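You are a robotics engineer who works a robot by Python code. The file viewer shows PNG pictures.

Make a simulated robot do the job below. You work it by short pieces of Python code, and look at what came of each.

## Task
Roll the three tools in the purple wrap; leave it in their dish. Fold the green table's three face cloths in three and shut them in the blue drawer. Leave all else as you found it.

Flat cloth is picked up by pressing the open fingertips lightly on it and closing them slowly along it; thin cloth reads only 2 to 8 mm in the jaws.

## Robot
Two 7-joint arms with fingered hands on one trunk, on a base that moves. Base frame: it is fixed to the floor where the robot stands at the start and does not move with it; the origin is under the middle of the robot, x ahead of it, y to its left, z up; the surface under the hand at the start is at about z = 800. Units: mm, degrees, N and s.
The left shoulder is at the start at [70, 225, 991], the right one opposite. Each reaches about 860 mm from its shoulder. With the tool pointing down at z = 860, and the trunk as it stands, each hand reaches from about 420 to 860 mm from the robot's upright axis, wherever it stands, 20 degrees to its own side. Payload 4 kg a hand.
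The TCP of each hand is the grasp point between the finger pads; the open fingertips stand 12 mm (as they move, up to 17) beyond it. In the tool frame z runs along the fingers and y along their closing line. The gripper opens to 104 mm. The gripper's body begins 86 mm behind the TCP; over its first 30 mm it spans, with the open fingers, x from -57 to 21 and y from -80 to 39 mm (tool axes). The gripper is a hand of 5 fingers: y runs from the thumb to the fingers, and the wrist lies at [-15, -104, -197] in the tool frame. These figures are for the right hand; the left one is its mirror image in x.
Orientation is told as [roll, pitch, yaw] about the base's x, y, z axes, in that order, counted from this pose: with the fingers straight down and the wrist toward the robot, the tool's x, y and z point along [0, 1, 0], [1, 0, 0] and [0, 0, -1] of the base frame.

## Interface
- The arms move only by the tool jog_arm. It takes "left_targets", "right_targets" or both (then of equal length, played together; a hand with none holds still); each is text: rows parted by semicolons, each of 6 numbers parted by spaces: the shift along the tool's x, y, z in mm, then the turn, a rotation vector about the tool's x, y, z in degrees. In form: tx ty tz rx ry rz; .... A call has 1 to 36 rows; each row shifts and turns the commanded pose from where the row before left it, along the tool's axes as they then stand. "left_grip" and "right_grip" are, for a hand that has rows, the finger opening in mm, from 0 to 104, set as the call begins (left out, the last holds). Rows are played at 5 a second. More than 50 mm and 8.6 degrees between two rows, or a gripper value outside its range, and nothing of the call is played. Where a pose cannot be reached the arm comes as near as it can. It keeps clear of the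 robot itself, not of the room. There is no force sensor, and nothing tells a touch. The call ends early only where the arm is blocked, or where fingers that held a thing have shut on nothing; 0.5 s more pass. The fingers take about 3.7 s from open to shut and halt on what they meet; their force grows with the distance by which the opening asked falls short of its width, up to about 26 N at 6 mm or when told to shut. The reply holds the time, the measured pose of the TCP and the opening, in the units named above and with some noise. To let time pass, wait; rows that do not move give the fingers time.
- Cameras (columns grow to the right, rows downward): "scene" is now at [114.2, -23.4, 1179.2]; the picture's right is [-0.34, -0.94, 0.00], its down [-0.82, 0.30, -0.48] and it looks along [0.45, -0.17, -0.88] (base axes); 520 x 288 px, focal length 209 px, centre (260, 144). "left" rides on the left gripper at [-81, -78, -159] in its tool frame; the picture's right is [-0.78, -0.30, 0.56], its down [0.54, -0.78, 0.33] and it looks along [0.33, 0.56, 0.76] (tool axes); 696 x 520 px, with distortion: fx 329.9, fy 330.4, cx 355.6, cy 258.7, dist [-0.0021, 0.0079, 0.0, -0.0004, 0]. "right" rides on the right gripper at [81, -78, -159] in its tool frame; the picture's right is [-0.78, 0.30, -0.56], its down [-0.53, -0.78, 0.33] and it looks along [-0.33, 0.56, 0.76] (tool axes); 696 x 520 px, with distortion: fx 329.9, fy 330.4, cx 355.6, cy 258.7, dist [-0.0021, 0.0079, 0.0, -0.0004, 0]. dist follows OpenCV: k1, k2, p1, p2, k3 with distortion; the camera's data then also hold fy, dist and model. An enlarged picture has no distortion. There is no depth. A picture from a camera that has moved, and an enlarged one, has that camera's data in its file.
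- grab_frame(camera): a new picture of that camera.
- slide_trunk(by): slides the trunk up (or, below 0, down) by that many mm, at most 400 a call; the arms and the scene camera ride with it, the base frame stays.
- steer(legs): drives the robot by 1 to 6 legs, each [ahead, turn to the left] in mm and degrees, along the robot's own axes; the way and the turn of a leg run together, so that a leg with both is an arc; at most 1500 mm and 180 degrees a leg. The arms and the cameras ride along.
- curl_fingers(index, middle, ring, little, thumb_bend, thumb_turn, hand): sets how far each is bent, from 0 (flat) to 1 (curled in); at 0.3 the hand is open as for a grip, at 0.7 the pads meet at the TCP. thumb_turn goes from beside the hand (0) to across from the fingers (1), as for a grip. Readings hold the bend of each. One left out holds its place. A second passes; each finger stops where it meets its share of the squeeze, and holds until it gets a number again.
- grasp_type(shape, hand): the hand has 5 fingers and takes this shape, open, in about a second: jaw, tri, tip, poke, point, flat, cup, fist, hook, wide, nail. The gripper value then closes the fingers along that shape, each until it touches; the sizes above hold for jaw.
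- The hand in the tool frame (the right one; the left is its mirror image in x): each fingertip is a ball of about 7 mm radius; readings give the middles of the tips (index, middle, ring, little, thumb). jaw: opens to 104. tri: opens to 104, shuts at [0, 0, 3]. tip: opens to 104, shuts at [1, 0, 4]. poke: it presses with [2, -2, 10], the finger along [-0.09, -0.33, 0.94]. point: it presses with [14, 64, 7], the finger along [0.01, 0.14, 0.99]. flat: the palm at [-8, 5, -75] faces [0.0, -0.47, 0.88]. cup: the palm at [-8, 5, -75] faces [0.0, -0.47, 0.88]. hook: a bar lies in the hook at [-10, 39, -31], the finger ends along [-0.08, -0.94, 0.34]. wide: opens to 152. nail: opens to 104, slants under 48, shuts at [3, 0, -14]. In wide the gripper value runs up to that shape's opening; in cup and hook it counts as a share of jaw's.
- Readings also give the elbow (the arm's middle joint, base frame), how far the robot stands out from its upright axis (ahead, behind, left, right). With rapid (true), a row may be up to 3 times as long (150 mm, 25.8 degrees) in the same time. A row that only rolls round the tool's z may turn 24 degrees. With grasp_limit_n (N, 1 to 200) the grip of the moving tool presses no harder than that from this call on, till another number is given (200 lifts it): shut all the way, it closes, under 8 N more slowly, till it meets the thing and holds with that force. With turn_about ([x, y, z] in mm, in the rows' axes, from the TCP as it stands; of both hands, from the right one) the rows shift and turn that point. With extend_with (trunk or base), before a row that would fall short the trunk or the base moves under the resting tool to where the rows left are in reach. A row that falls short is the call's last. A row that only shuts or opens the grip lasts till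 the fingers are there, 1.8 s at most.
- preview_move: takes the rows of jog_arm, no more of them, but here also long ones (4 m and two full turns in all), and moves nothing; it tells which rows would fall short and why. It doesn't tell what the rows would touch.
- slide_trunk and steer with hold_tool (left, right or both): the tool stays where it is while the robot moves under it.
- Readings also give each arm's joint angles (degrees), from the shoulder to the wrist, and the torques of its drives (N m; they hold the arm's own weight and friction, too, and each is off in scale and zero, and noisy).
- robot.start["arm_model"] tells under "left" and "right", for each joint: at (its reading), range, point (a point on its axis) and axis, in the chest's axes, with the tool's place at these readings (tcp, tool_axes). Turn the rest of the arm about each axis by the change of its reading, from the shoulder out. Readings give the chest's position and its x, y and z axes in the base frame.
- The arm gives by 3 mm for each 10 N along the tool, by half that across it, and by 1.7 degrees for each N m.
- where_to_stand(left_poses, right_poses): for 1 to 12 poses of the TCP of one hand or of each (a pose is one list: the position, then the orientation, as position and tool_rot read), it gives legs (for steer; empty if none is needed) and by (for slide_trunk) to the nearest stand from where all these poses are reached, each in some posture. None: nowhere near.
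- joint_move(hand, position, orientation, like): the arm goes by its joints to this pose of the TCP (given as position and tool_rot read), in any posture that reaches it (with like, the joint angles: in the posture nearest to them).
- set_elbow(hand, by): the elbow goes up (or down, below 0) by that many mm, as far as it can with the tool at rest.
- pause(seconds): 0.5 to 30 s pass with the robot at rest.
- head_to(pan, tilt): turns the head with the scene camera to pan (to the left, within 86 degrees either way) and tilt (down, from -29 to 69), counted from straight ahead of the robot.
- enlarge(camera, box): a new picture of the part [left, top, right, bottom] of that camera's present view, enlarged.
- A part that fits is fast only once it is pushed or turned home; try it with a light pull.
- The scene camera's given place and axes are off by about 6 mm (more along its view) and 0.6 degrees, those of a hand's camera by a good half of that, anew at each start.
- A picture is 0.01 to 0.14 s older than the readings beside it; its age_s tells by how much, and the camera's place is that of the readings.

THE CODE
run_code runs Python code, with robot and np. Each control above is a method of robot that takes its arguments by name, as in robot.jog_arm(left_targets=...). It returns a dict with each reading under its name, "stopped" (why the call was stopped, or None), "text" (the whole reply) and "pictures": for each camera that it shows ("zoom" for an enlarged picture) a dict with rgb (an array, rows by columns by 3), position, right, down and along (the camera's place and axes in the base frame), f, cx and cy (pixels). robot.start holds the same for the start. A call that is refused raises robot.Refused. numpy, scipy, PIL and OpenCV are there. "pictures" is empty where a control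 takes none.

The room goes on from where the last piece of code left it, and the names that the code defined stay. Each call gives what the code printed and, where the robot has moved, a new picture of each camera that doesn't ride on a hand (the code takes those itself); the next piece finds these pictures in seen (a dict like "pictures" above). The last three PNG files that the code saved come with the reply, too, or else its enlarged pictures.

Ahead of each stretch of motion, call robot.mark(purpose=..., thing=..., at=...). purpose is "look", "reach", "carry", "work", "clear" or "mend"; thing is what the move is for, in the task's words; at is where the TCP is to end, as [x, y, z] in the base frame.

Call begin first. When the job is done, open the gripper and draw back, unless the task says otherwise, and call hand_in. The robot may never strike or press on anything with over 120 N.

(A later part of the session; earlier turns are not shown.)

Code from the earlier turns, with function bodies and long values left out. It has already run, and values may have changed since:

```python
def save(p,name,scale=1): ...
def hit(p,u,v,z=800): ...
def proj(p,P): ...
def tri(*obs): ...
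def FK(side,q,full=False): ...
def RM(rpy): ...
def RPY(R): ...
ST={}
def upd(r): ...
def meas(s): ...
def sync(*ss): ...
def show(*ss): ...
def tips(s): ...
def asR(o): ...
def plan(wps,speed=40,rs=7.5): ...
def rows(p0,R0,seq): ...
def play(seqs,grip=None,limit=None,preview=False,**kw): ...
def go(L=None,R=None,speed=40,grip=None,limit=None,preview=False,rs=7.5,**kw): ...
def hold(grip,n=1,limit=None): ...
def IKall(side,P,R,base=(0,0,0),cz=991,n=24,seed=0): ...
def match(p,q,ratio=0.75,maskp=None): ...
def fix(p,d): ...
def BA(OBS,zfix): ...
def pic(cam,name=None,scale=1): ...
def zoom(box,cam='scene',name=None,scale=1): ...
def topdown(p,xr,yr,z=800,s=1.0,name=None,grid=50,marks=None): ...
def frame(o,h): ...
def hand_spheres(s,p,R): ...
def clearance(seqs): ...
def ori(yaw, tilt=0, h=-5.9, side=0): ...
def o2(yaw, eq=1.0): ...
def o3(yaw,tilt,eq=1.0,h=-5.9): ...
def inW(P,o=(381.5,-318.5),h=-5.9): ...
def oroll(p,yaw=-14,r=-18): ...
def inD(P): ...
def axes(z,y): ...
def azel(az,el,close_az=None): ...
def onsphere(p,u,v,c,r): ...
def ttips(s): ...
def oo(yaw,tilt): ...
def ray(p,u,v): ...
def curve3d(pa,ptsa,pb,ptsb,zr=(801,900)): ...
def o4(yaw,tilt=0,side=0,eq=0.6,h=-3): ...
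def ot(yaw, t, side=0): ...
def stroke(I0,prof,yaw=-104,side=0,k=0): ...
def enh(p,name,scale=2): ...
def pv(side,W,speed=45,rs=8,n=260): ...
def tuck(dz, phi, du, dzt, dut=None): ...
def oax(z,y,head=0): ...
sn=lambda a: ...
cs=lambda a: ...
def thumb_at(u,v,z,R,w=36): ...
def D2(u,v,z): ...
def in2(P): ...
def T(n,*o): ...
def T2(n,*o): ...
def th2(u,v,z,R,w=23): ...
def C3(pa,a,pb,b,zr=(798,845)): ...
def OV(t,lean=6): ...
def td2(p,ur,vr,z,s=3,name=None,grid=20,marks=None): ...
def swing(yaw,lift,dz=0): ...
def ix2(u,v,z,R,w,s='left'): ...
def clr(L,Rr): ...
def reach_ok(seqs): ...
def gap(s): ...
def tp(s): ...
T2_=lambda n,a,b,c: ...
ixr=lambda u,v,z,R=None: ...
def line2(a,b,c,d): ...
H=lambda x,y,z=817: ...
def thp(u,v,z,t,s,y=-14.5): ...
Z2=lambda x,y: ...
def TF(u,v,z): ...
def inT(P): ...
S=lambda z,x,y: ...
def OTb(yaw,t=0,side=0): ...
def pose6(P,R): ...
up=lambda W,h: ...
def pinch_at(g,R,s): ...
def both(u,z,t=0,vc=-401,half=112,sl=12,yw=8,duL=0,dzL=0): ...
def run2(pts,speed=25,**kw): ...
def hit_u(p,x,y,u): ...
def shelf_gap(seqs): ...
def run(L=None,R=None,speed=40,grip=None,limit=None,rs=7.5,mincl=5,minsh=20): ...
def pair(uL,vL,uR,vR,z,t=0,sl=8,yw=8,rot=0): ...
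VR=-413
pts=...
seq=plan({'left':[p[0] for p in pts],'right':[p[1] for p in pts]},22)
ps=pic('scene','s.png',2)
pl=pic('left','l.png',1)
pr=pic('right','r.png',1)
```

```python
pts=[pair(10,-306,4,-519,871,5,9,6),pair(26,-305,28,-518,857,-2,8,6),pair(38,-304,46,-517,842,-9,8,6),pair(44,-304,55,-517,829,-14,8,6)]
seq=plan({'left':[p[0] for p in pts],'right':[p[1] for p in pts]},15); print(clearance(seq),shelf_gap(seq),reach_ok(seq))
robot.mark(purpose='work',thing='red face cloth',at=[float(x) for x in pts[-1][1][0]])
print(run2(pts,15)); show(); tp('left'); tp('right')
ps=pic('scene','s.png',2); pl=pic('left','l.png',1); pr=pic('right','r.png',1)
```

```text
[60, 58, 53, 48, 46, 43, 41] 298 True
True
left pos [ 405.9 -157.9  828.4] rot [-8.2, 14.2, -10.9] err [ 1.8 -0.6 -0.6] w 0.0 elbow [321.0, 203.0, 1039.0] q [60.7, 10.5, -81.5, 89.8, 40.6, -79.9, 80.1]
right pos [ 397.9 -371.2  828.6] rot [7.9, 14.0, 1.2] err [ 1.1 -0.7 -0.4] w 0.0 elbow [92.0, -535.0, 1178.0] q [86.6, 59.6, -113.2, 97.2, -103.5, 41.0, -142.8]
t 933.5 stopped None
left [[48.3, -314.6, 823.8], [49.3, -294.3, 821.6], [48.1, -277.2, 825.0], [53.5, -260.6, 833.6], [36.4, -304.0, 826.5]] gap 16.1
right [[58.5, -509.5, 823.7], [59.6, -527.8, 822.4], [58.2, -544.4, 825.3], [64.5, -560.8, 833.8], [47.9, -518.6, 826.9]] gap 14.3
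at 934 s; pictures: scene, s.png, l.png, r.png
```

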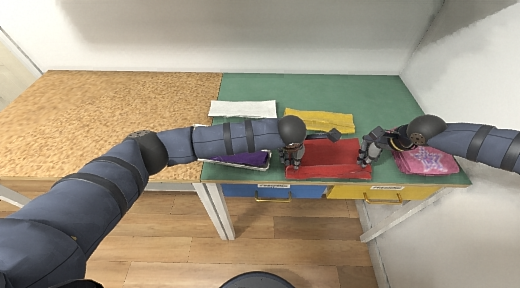

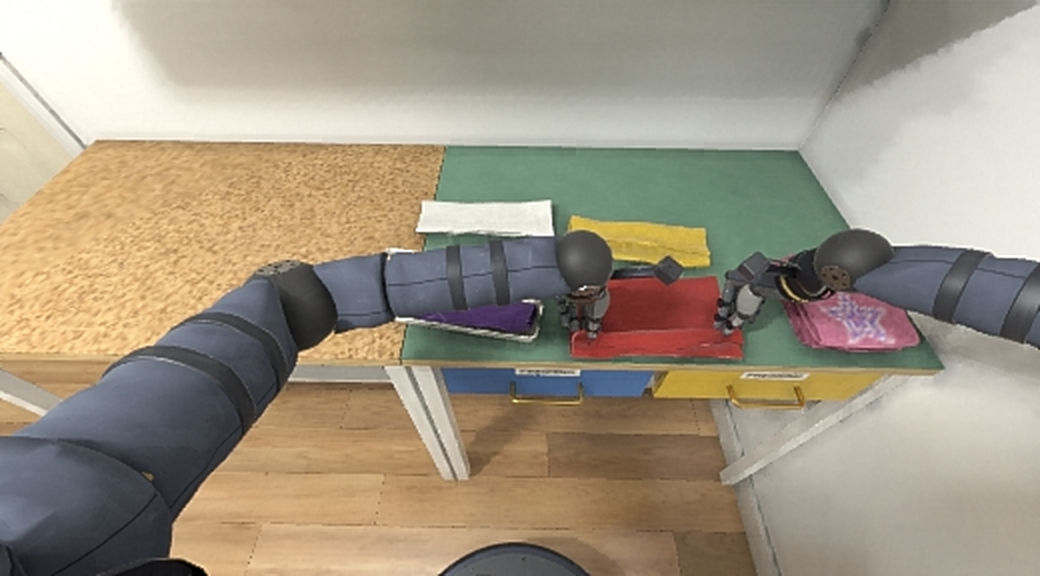

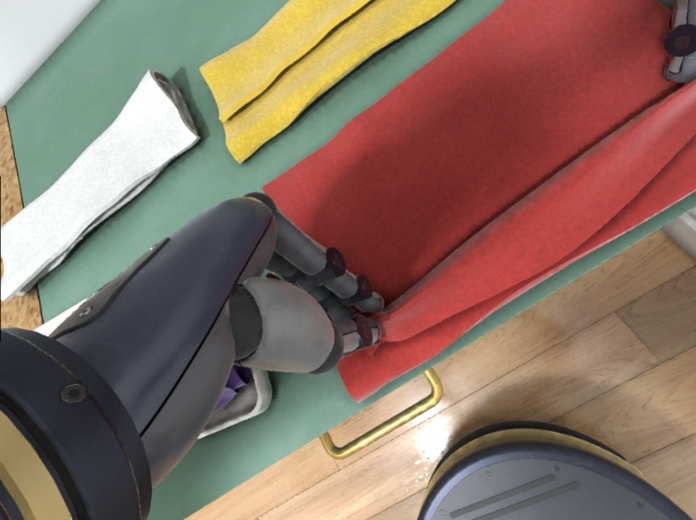

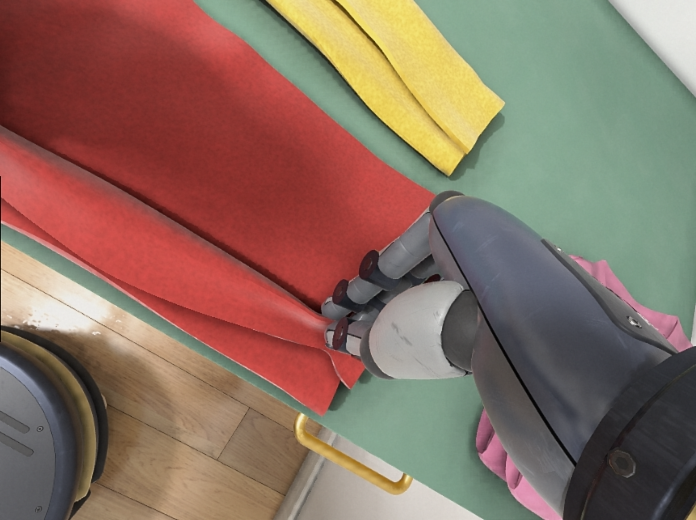

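```python
td2(pl,(-20,200),(-560,-250),816,2.6,'tl.png'); td2(pr,(-20,200),(-580,-270),816,2.6,'tr.png')
T('NL',(pl,355,402),S(ps,572,356)); T('NR',(pr,322,415),S(ps,744,358));
```

```text
NL [ 369.4 -120.7  811. ] [0.4, 0.4] [   6.3 -270.5  811. ]
NR [ 346.7 -387.2  814.3] [1.1, 1.1] [   6.5 -538.   814.3]
at 934 s; pictures: tl.png, tr.png
```

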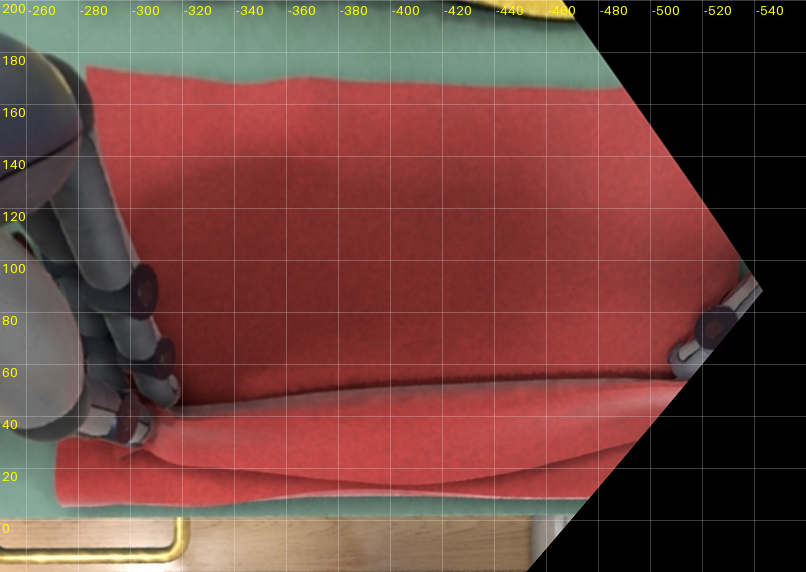

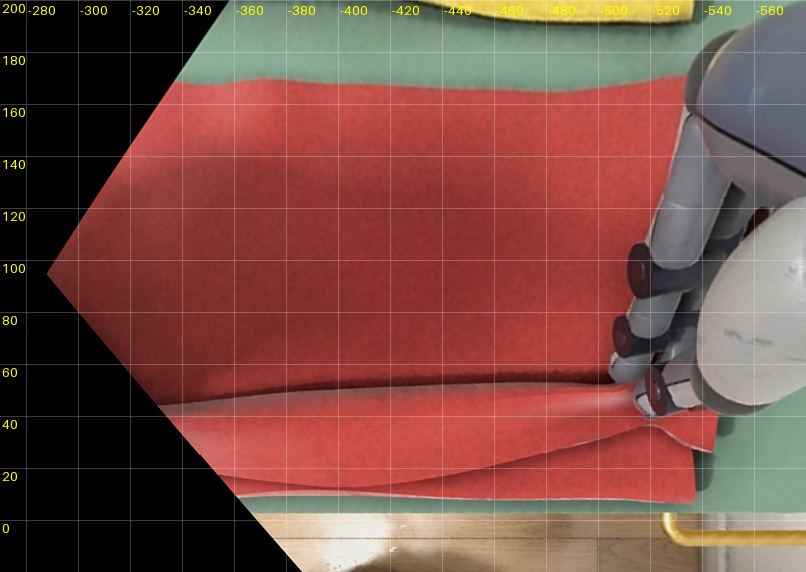

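```python
p0=pair(36,-304,45,-517,830,-14,8,6)
run2([p0],8)
robot.mark(purpose='clear',thing='red face cloth',at=[float(x) for x in D2(100,-520,860)])
hold({'left':24,'right':24},3)
pts=[pair(56,-303,64,-518,833,-14,8,6),pair(80,-302,86,-520,848,-11,7,5),pair(108,-300,110,-523,856,-6,5,4)]
print(run2(pts,14)); show()
ps=pic('scene','s.png',2); pl=pic('left','l.png',1); pr=pic('right','r.png',1)
```

```text
True
left pos [ 470.3 -158.7  855.4] rot [-5.1, 6.2, -9.0] err [ 2.1  0.1 -0.6] w 25.4 elbow [332.0, 191.0, 1063.0] q [65.4, 8.8, -81.8, 83.5, 36.7, -78.5, 77.7]
right pos [ 452.9 -381.   855.3] rot [4.9, 6.1, -0.7] err [ 1.8  0.2 -0.7] w 24.5 elbow [108.0, -528.0, 1181.0] q [87.3, 56.7, -110.6, 93.3, -110.2, 39.1, -138.7]
t 937.4 stopped None
at 937 s; pictures: scene, s.png, l.png, r.png
```

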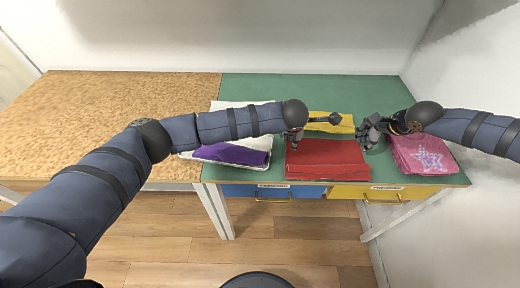

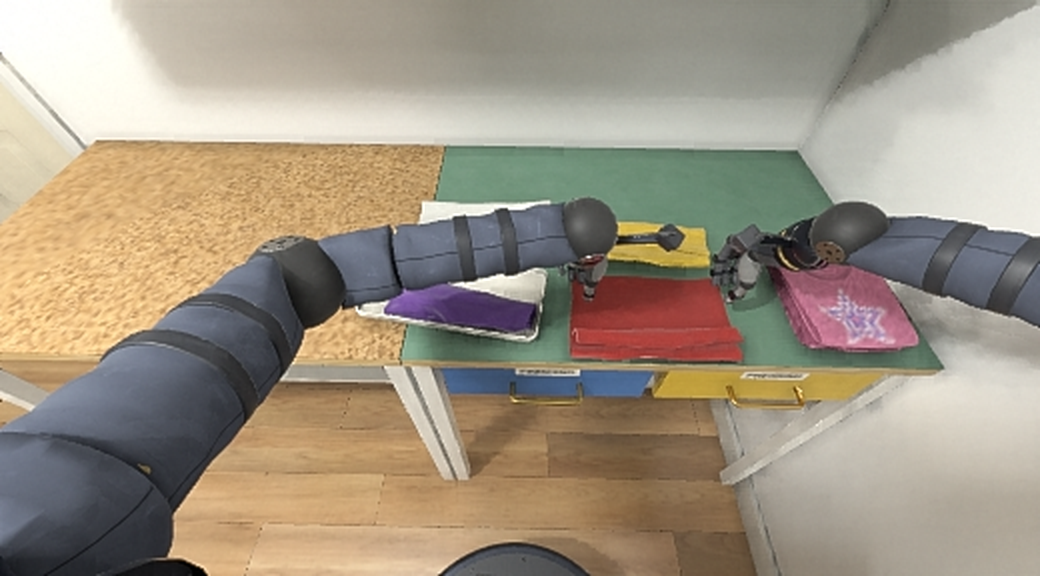

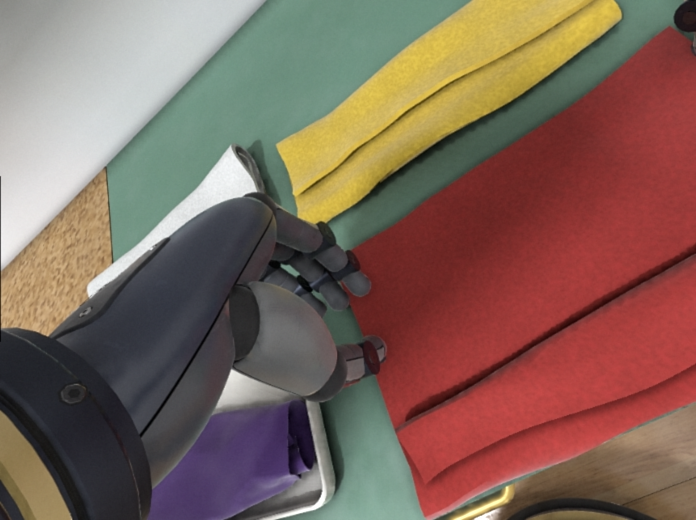

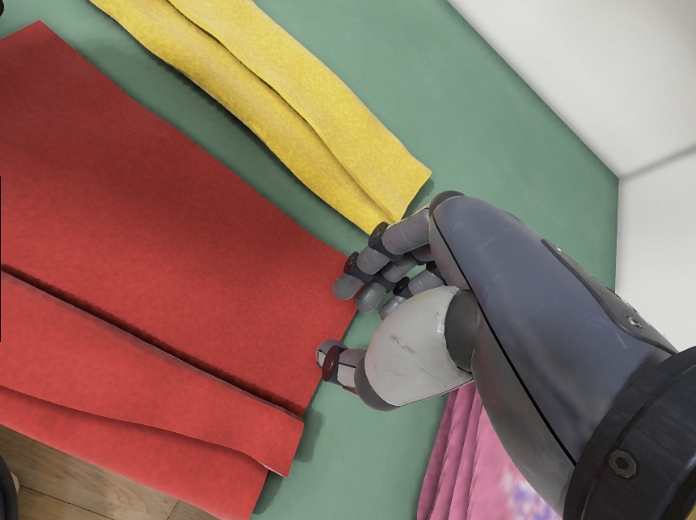

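```python
td2(pl,(-20,200),(-560,-250),818,2.6,'tl.png'); td2(pr,(-20,200),(-580,-270),818,2.6,'tr.png')
zs=zoom([278,150,378,190],'scene','zs.png',2)
```

```text
at 937 s; pictures: tl.png, tr.png, zs.png
```

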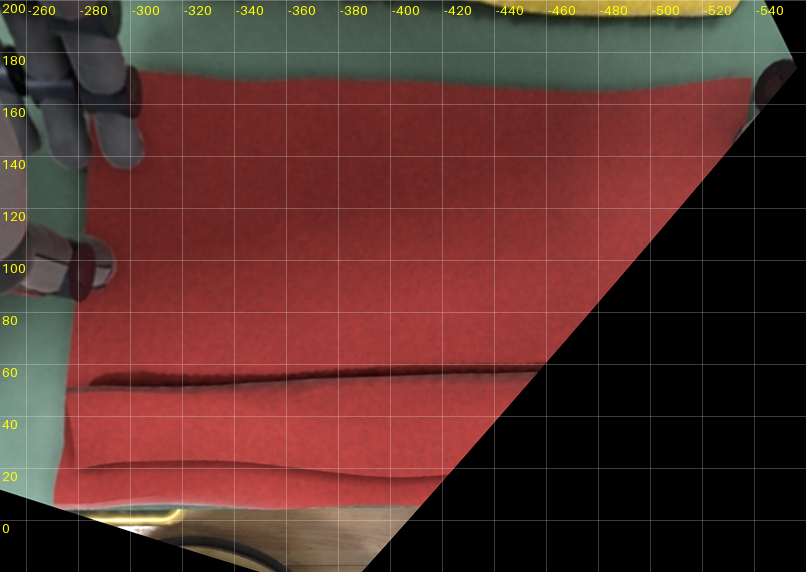

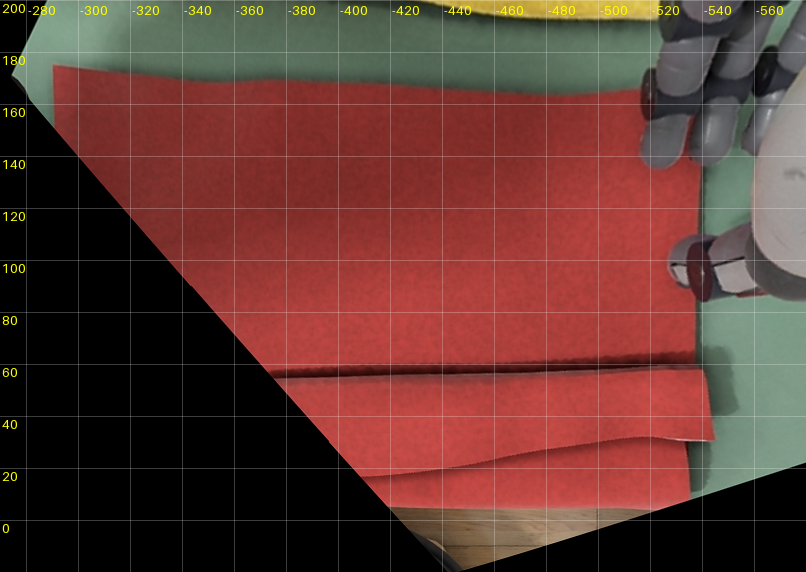

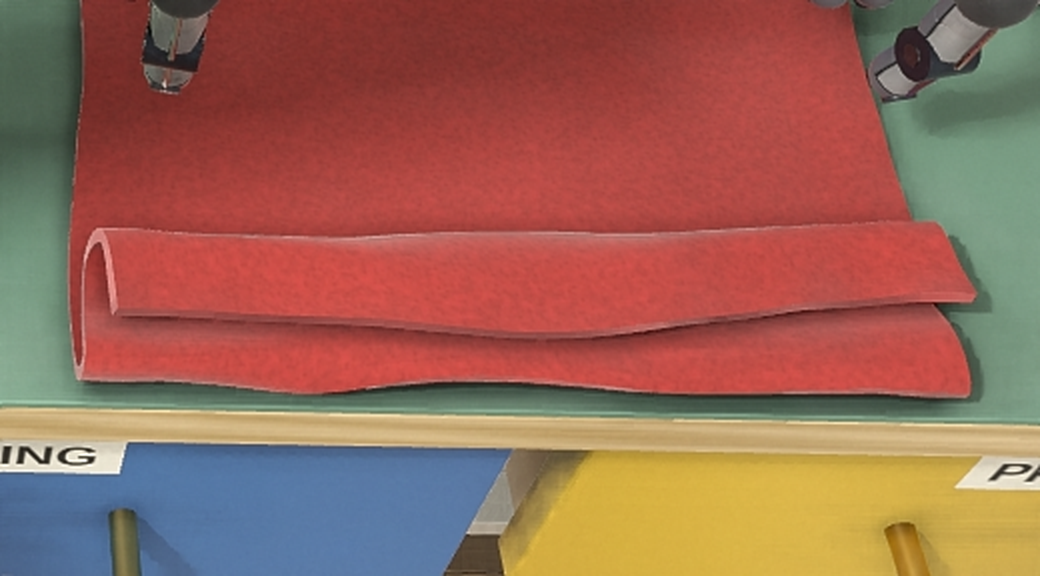

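```python
zl=zoom([380,400,540,520],'left','zl.png'); zr=zoom([170,400,330,520],'right','zr.png')
T('hemL',(pl,425,485),S(zs,114,312)); T('hemR',(pr,287,477),S(zs,975,296)); T('foldL',(pl,397,431),S(zs,100,229)); T('foldR',(pr,304,421),S(zs,935,223));
```

```text
hemL [ 382.2 -131.5  822.8] [0.5, 0.5] [  20.  -280.2  822.8]
hemR [ 371.  -393.9  823.3] [0.0, 0.0] [  31.3 -542.6  823.3]
foldL [ 411.9 -131.8  822.5] [0.7, 0.7] [  49.6 -277.9  822.5]
foldR [ 398.4 -392.2  822.1] [0.4, 0.4] [  58.5 -538.5  822.1]
at 937 s; pictures: zl.png, zr.png
```

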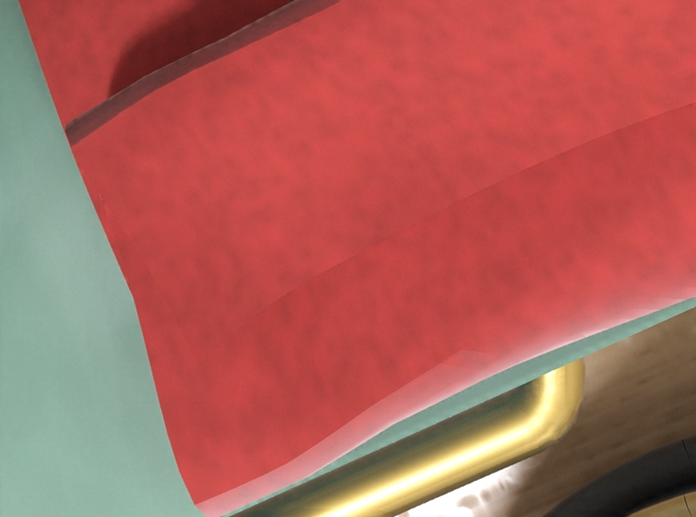

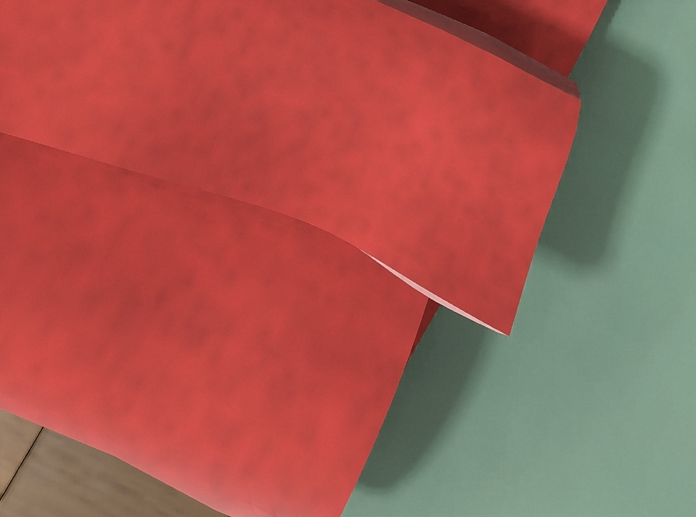

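```python
def thp(uL,uR,z,t,vL=-304,vR=-521,w=24,sl=5,yw=5):
    return th2(uL,vL,z,OTb(-yw,t,-sl),w),th2(uR,vR,z,OTb(yw,t,sl),w)
pts=[thp(30,38,850,18),thp(7,17,836,27),thp(7,17,820,28)]
pts2=[thp(30,40,819.5,28),thp(65,72,821,22),thp(100,104,825,10)]
seq=plan({'left':[p[0] for p in pts+pts2],'right':[p[1] for p in pts+pts2]},15); print(min(clearance(seq)),reach_ok(seq))
robot.mark(purpose='mend',thing='red face cloth',at=[float(x) for x in pts2[-1][1][0]])
print(run2(pts,[25,18,8])); show(); tp('left'); tp('right'); print(np.round(in2(np.array(ST['right_elbow'])),0))
zl=zoom([290,250,490,400],'left','zl.png'); zr=zoom([220,250,420,400],'right','zr.png')
```

```text
34 True
True
left pos [ 384.2 -156.8  830.9] rot [-5.1, -28.0, -9.9] err [ 1.4 -0.2 -0.9] w 25.4 elbow [304.0, 197.0, 1011.0] q [56.4, 8.9, -103.8, 103.7, -11.6, -92.6, 105.3]
right pos [ 375.5 -371.4  831.2] rot [4.9, -27.8, 0.3] err [ 1.1  0.  -0.6] w 24.5 elbow [-108.0, -479.0, 985.0] q [-11.8, 50.5, -11.1, 115.1, -161.9, 25.1, -145.8]
t 941.1 stopped None
left [[42.3, -313.0, 835.9], [43.3, -296.0, 836.0], [45.7, -280.4, 838.5], [43.7, -262.9, 848.7], [8.6, -304.4, 819.3]] gap 38.5
right [[51.7, -511.0, 836.2], [54.5, -528.6, 836.6], [54.3, -545.2, 838.3], [52.8, -561.8, 848.1], [17.1, -520.8, 819.7]] gap 39.6
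[-439. -668.  985.]
at 941 s; pictures: scene, zl.png, zr.png
```

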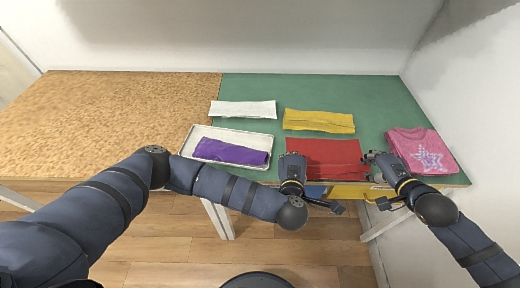

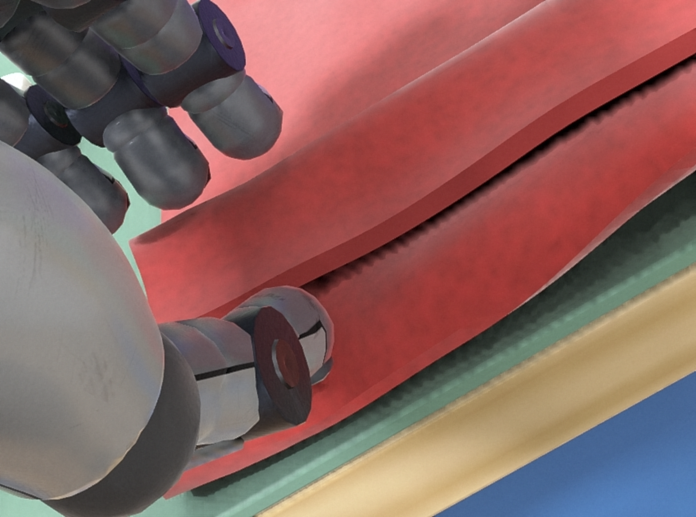

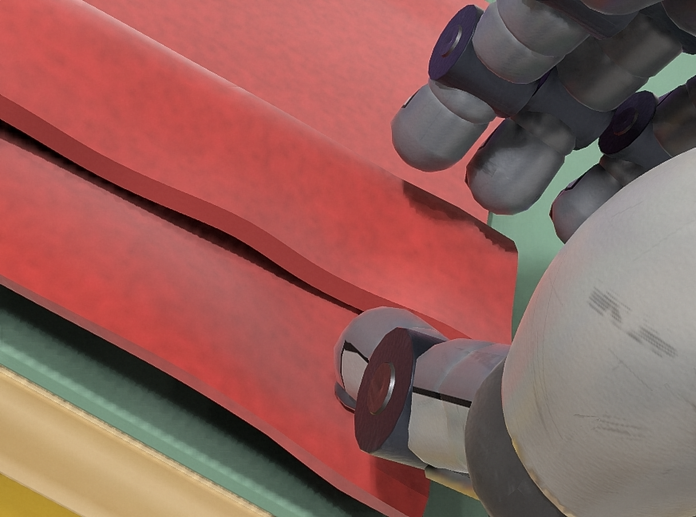

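```python
pts2=[thp(30,40,819.3,28),thp(65,72,821.5,22),thp(100,104,827,10)]
print(run2(pts2,10)); show(); tp('left'); tp('right')
ps=pic('scene','s.png',2); pl=pic('left','l.png',1); pr=pic('right','r.png',1)
```

```text
True
left pos [ 480.1 -165.3  832.4] rot [-5.1, -9.8, -9.8] err [ 1.8 -0.2 -0.9] w 23.8 elbow [328.0, 196.0, 1053.0] q [64.2, 9.5, -91.8, 87.3, 17.6, -73.5, 90.8]
right pos [ 465.5 -378.7  832.7] rot [5.0, -10.0, 0.3] err [ 1.6  0.2 -0.6] w 24.5 elbow [28.0, -491.0, 1000.0] q [25.4, 48.9, -33.4, 97.3, -138.2, 47.5, -157.0]
t 943.6 stopped None
left [[139.2, -313.3, 831.3], [140.3, -296.3, 831.6], [143.3, -280.7, 833.6], [144.6, -263.5, 844.4], [101.6, -304.1, 825.5]] gap 39.1
right [[142.6, -510.5, 831.8], [145.5, -528.0, 831.8], [145.9, -544.6, 833.9], [147.5, -560.9, 844.1], [104.7, -520.6, 826.9]] gap 39.5
at 944 s; pictures: scene, s.png, l.png, r.png
```

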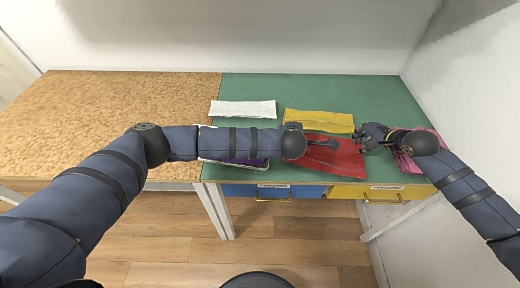

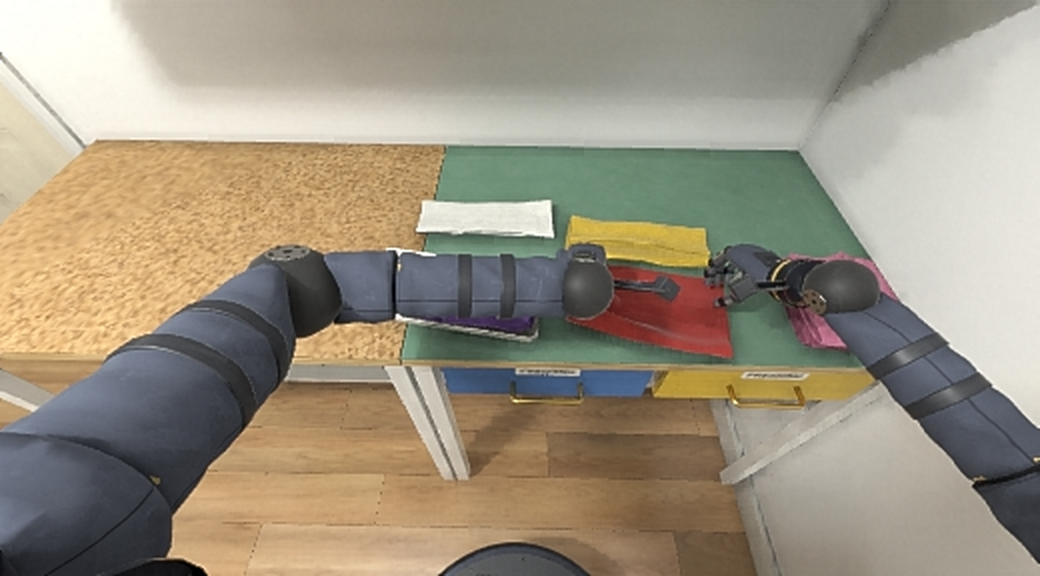

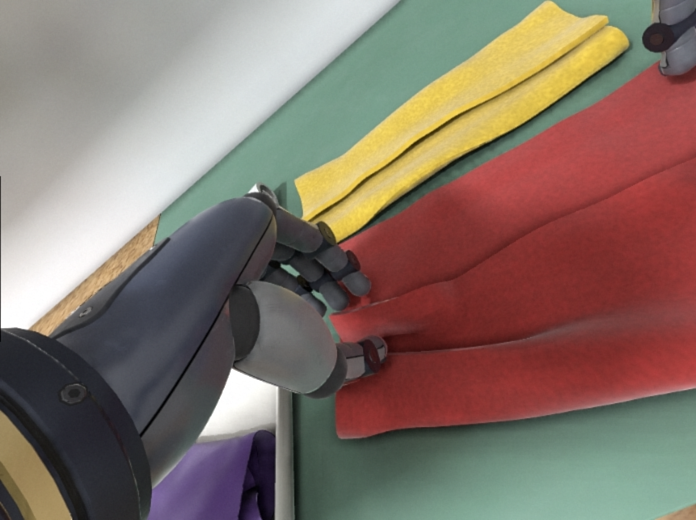

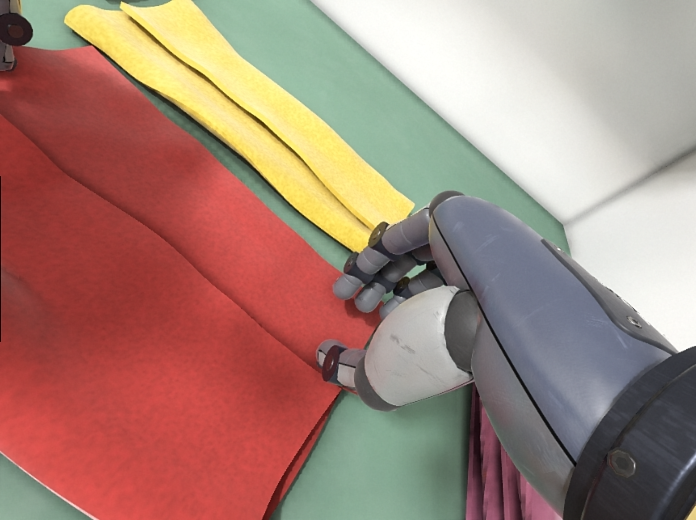

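```python
td2(pl,(-10,250),(-560,-240),812,2.6,'tl.png',marks=[in2(x)[:2] for x in tips('left')[[0,1,4]]]); td2(pr,(-10,250),(-580,-260),812,2.6,'tr.png',marks=[in2(x)[:2] for x in tips('right')[[0,1,4]]])
zl=zoom([300,220,560,450],'left','zl.png')
```

```text
at 944 s; pictures: tl.png, tr.png, zl.png
```

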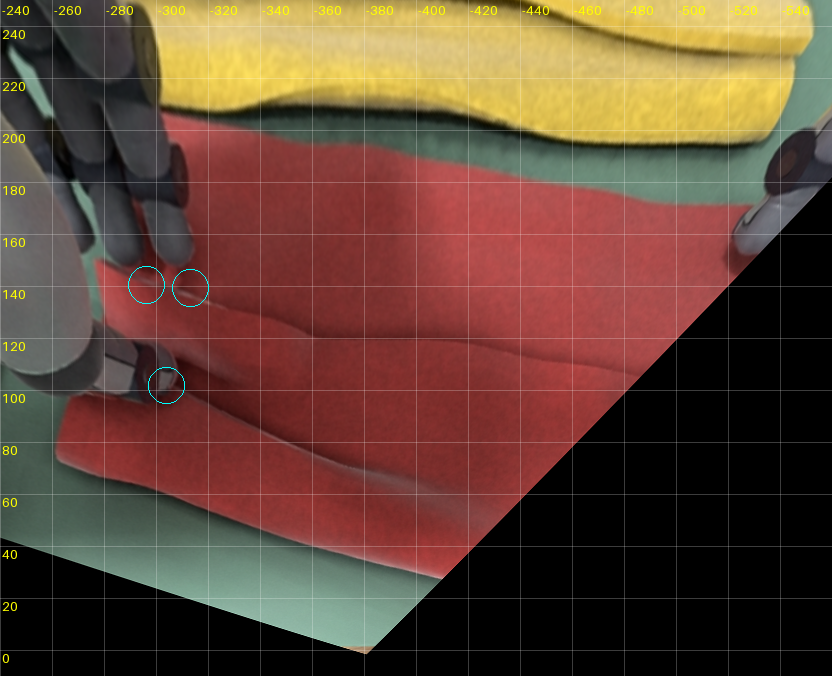

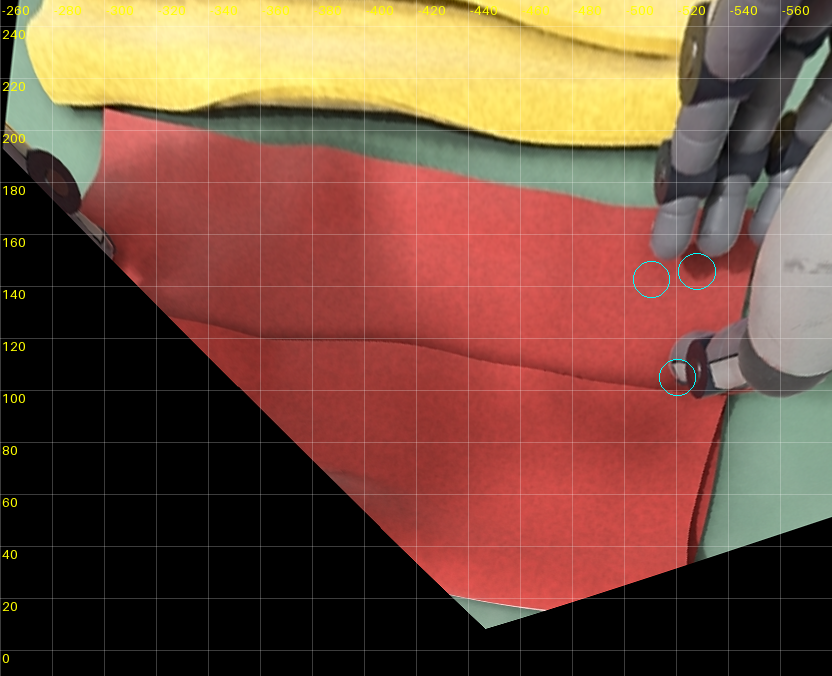

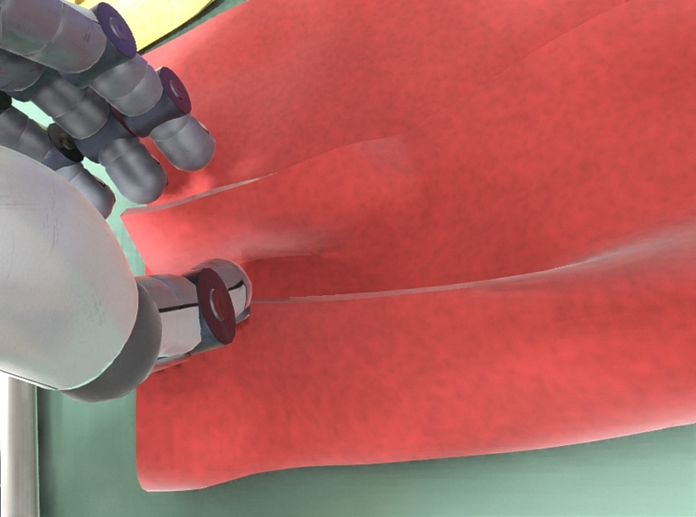

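```python
pts=[thp(108,104,850,8),]
print(run2(pts,12)); show()
ps=pic('scene','s.png',2); pl=pic('left','l.png',1); pr=pic('right','r.png',1)
```

```text
True
left pos [ 487.8 -165.6  854.7] rot [-5.1, -8.0, -9.8] err [ 1.3  0.2 -1. ] w 23.8 elbow [334.0, 196.0, 1064.0] q [66.3, 9.8, -89.2, 87.4, 22.2, -74.4, 87.4]
right pos [ 465.7 -378.9  854.6] rot [5.2, -8.1, 0.3] err [ 1.5 -0.  -1.1] w 24.5 elbow [36.0, -496.0, 1010.0] q [28.6, 49.8, -33.6, 98.6, -135.4, 52.3, -156.9]
t 944.5 stopped None
at 945 s; pictures: scene, s.png, l.png, r.png
```

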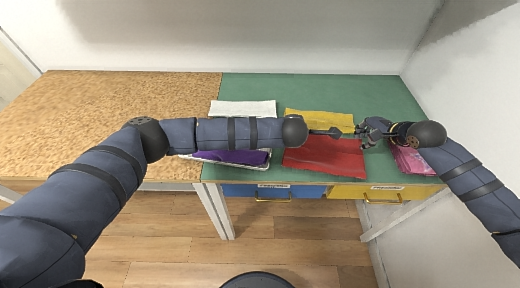

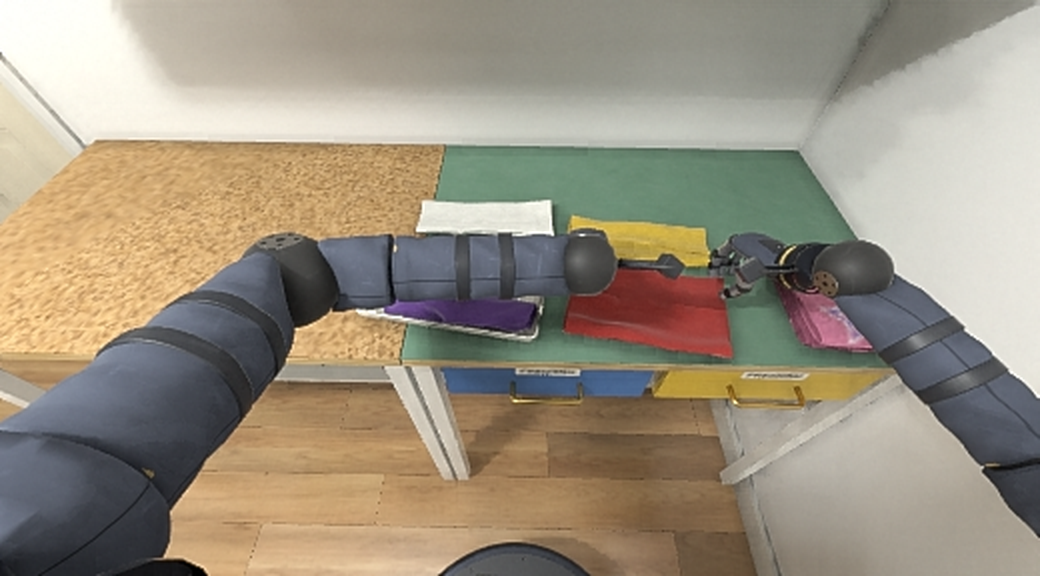

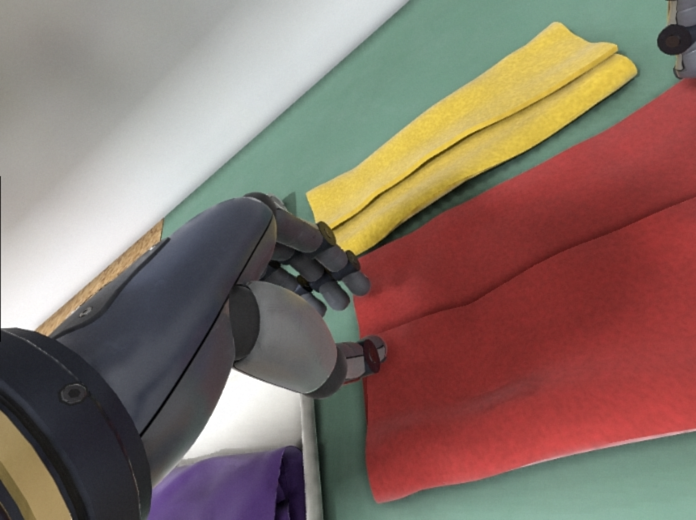

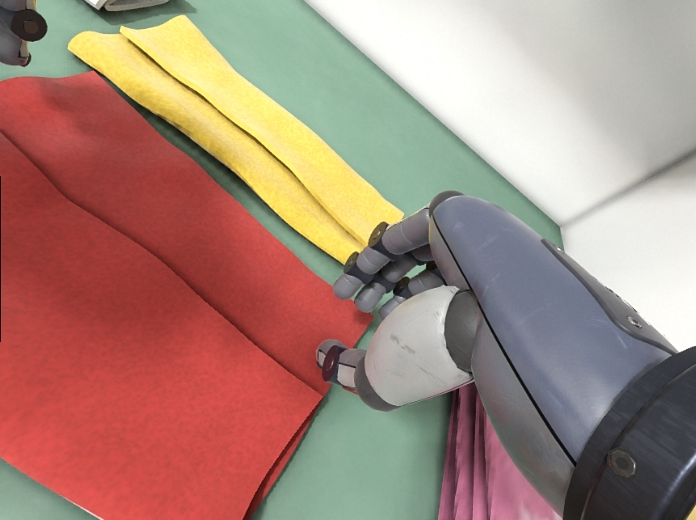

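```python
td2(pl,(-10,250),(-560,-240),810,2.6,'tl.png'); td2(pr,(-10,250),(-580,-260),810,2.6,'tr.png')
zs=zoom([272,130,378,188],'scene'); td2(zs,(-20,240),(-580,-240),812,2.4,'ts.png')
```

```text
at 945 s; pictures: tl.png, tr.png, ts.png
```

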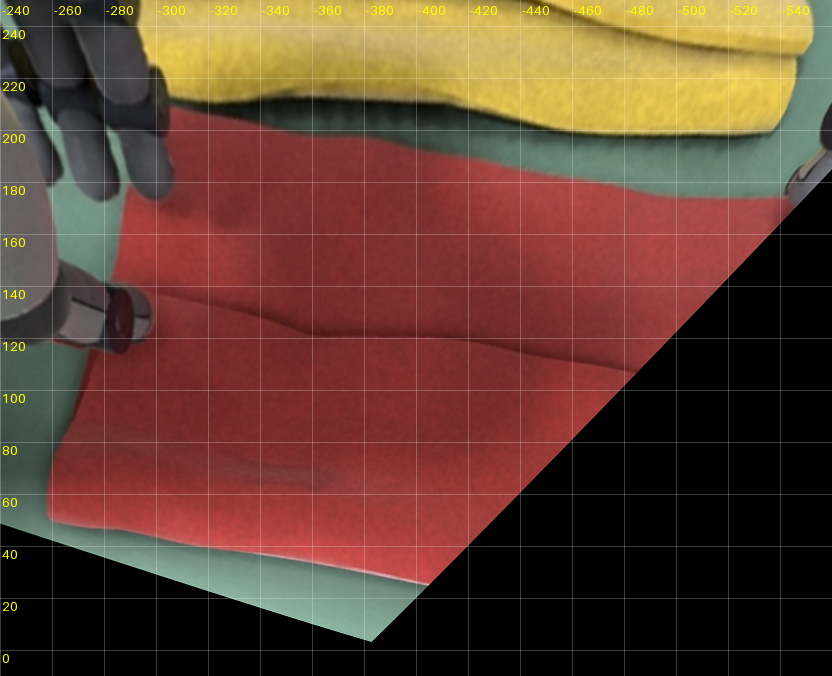

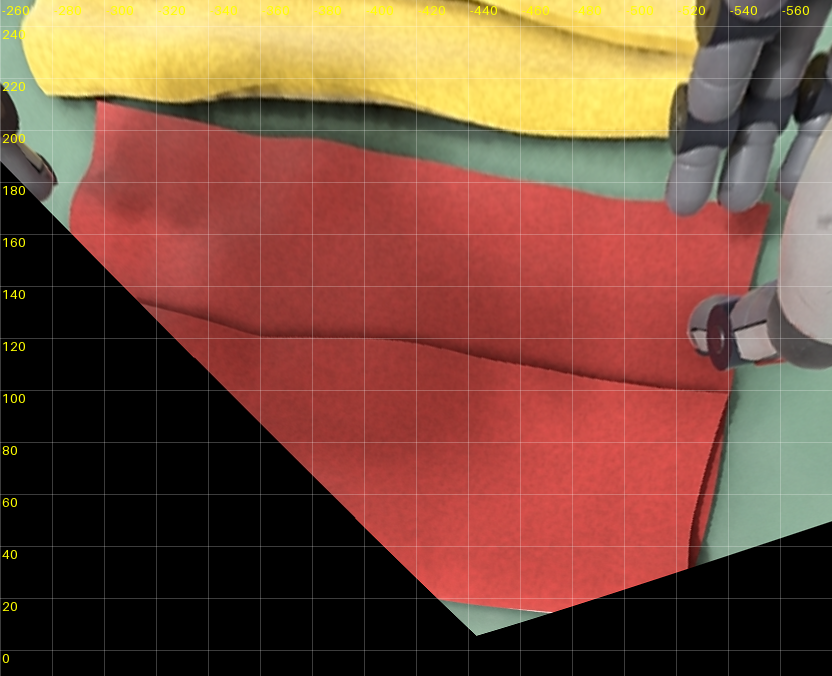

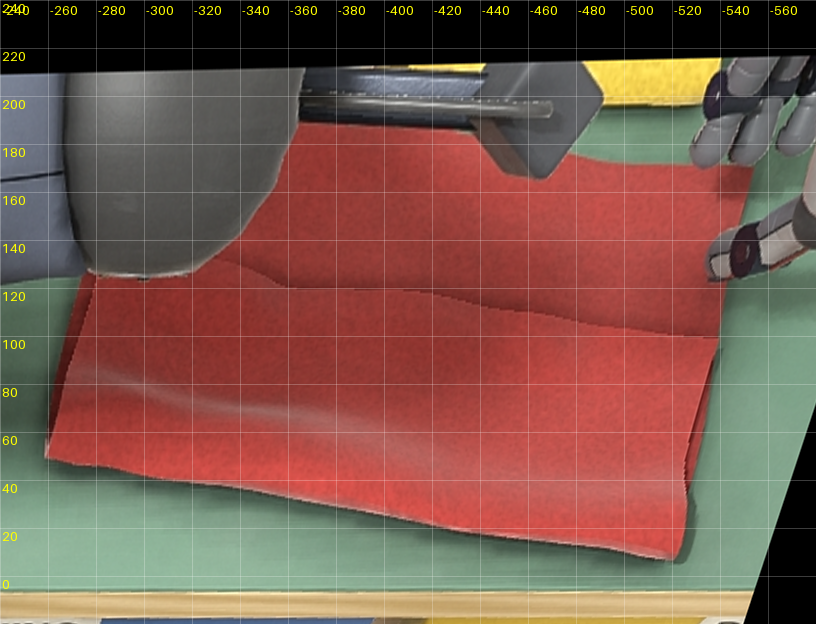

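```python
A_L=ix2(164,-316,809.4,OTb(-10,-5.3,-1.5),24,'left'); A_R=ix2(131,-516,809.0,OTb(-4,-5.3,1.5),24,'right')
B_L=ix2(137,-313,809.4,OTb(-2,-3.4,-1.5),44,'left'); B_R=ix2(135,-516,809.0,OTb(3,-3.4,1.5),44,'right')
seq=plan({'left':[up(A_L,15),A_L,B_L],'right':[up(A_R,15),A_R,B_R]},10); print(clearance(seq),reach_ok(seq))
```

```text
[26, 18, 10, 6, 6, 6, 6, 5, 6] True
at 945 s; pictures: scene
```

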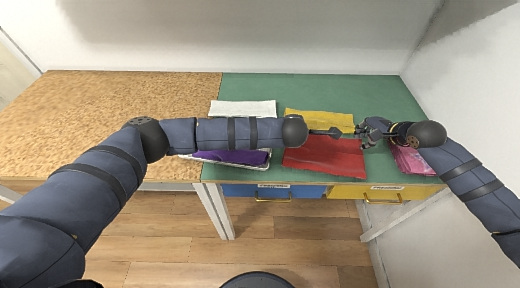

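```python
A_L=ix2(165,-311,809.4,OTb(-14,-5.3,-1.5),24,'left'); A_R=ix2(130,-520,809.0,OTb(0,-5.3,1.5),24,'right')
B_L=ix2(137,-308,809.4,OTb(-6,-3.4,-1.5),44,'left'); B_R=ix2(135,-520,809.0,OTb(5,-3.4,1.5),44,'right')
seq=plan({'left':[up(A_L,15),A_L,B_L],'right':[up(A_R,15),A_R,B_R]},10); print(clearance(seq),reach_ok(seq))
robot.mark(purpose='mend',thing='red face cloth',at=[float(x) for x in B_R[0]])
print(run([up(A_L,14),A_L],[up(A_R,14),A_R],[14,7])); show(); tp('left'); tp('right')
zl=zoom([290,250,490,400],'left','zl.png'); zr=zoom([220,250,420,400],'right','zr.png')
```

```text
[35, 34, 30, 27, 27, 27, 26, 25, 25] True
True
left pos [ 509.4 -162.8  816.1] rot [-1.5, 5.2, -19.1] err [ 1.4 -0.1  1.1] w 23.8 elbow [335.0, 174.0, 1074.0] q [68.0, 5.9, -88.8, 69.8, 41.7, -64.1, 64.6]
right pos [ 453.3 -384.4  816.4] rot [1.6, 5.4, -5.0] err [ 1.6 -0.1  1.8] w 24.5 elbow [68.0, -480.0, 1006.0] q [34.2, 45.1, -38.9, 91.8, -137.5, 65.6, -153.9]
t 946.0 stopped None
left [[165.7, -310.7, 809.7], [169.8, -294.3, 811.0], [175.8, -279.6, 813.5], [182.5, -264.3, 825.1], [130.1, -295.6, 814.3]] gap 39.0
right [[130.7, -519.3, 810.0], [130.7, -536.6, 810.2], [131.6, -553.4, 814.0], [134.6, -569.1, 824.8], [92.2, -525.7, 815.9]] gap 39.5
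at 946 s; pictures: scene, zl.png, zr.png
```

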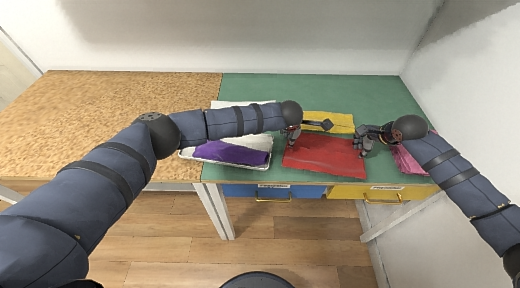

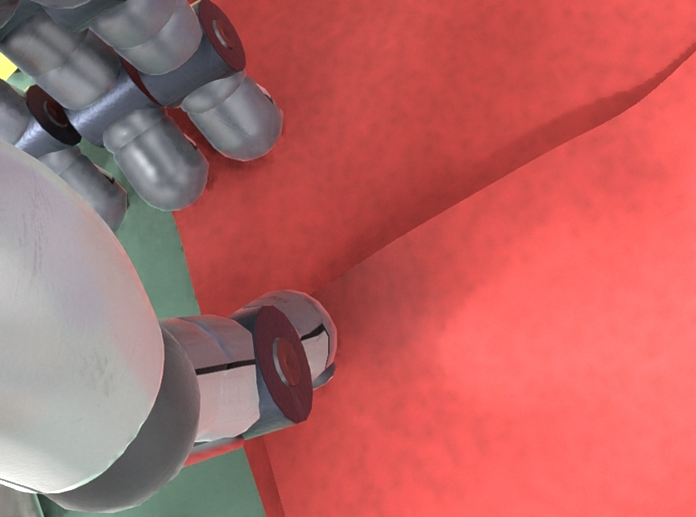

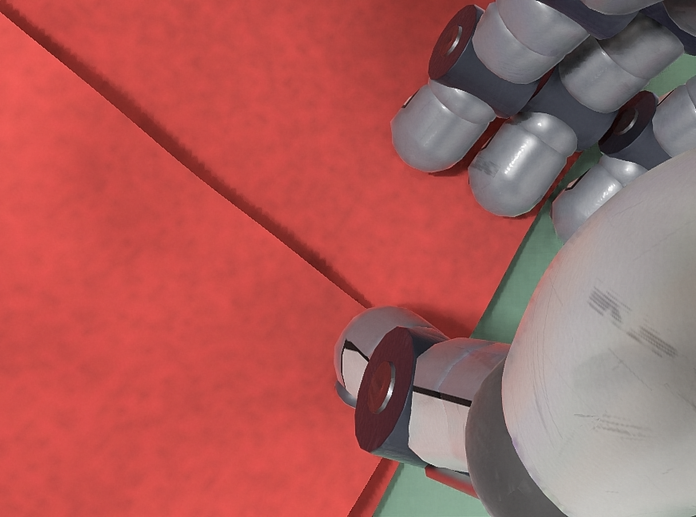

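```python
A_L=ix2(165,-311,809.0,OTb(-14,-4.2,-1.5),24,'left'); A_R=ix2(130,-520,808.7,OTb(0,-3.3,1.5),24,'right')
B_L=ix2(137,-308,809.0,OTb(-6,-2.5,-1.5),43,'left'); B_R=ix2(135,-520,808.7,OTb(5,-1.9,1.5),43,'right')
seq=plan({'left':[B_L],'right':[B_R]},8)
seq={'left':[A_L]+seq['left'],'right':[A_R]+seq['right']}
print(len(seq['left']),clearance(seq),reach_ok(seq))
play(seq,{'left':43,'right':43}); show(); tp('left'); tp('right')
ps=pic('scene','s.png',2); pl=pic('left'); pr=pic('right')
td2(pl,(-10,250),(-560,-240),808,2.6,'tl.png'); td2(pr,(-10,250),(-580,-260),808,2.6,'tr.png')
```

```text
6 [29, 27, 26, 26, 26, 26] True
left pos [ 470.9 -158.1  815.7] rot [-1.5, 2.3, -10.9] err [ 1.6 -0.3  1.6] w 28.3 elbow [332.0, 183.0, 1063.0] q [66.1, 7.4, -90.7, 80.8, 32.8, -73.5, 81.3]
right pos [ 449.1 -386.1  815. ] rot [1.5, 1.8, 0.3] err [1.7 0.4 1.5] w 29.3 elbow [52.0, -489.0, 1009.0] q [31.8, 47.8, -38.6, 93.7, -135.3, 59.5, -158.7]
t 947.7 stopped None
left [[131.2, -307.4, 811.5], [134.2, -290.5, 810.9], [132.6, -273.3, 814.6], [136.9, -257.6, 825.8], [95.5, -297.7, 814.3]] gap 37.2
right [[128.7, -519.9, 810.8], [130.9, -536.7, 811.0], [129.6, -553.3, 813.7], [133.8, -569.0, 824.8], [94.8, -527.7, 814.4]] gap 35.0
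at 948 s; pictures: scene, s.png, tl.png, tr.png
```

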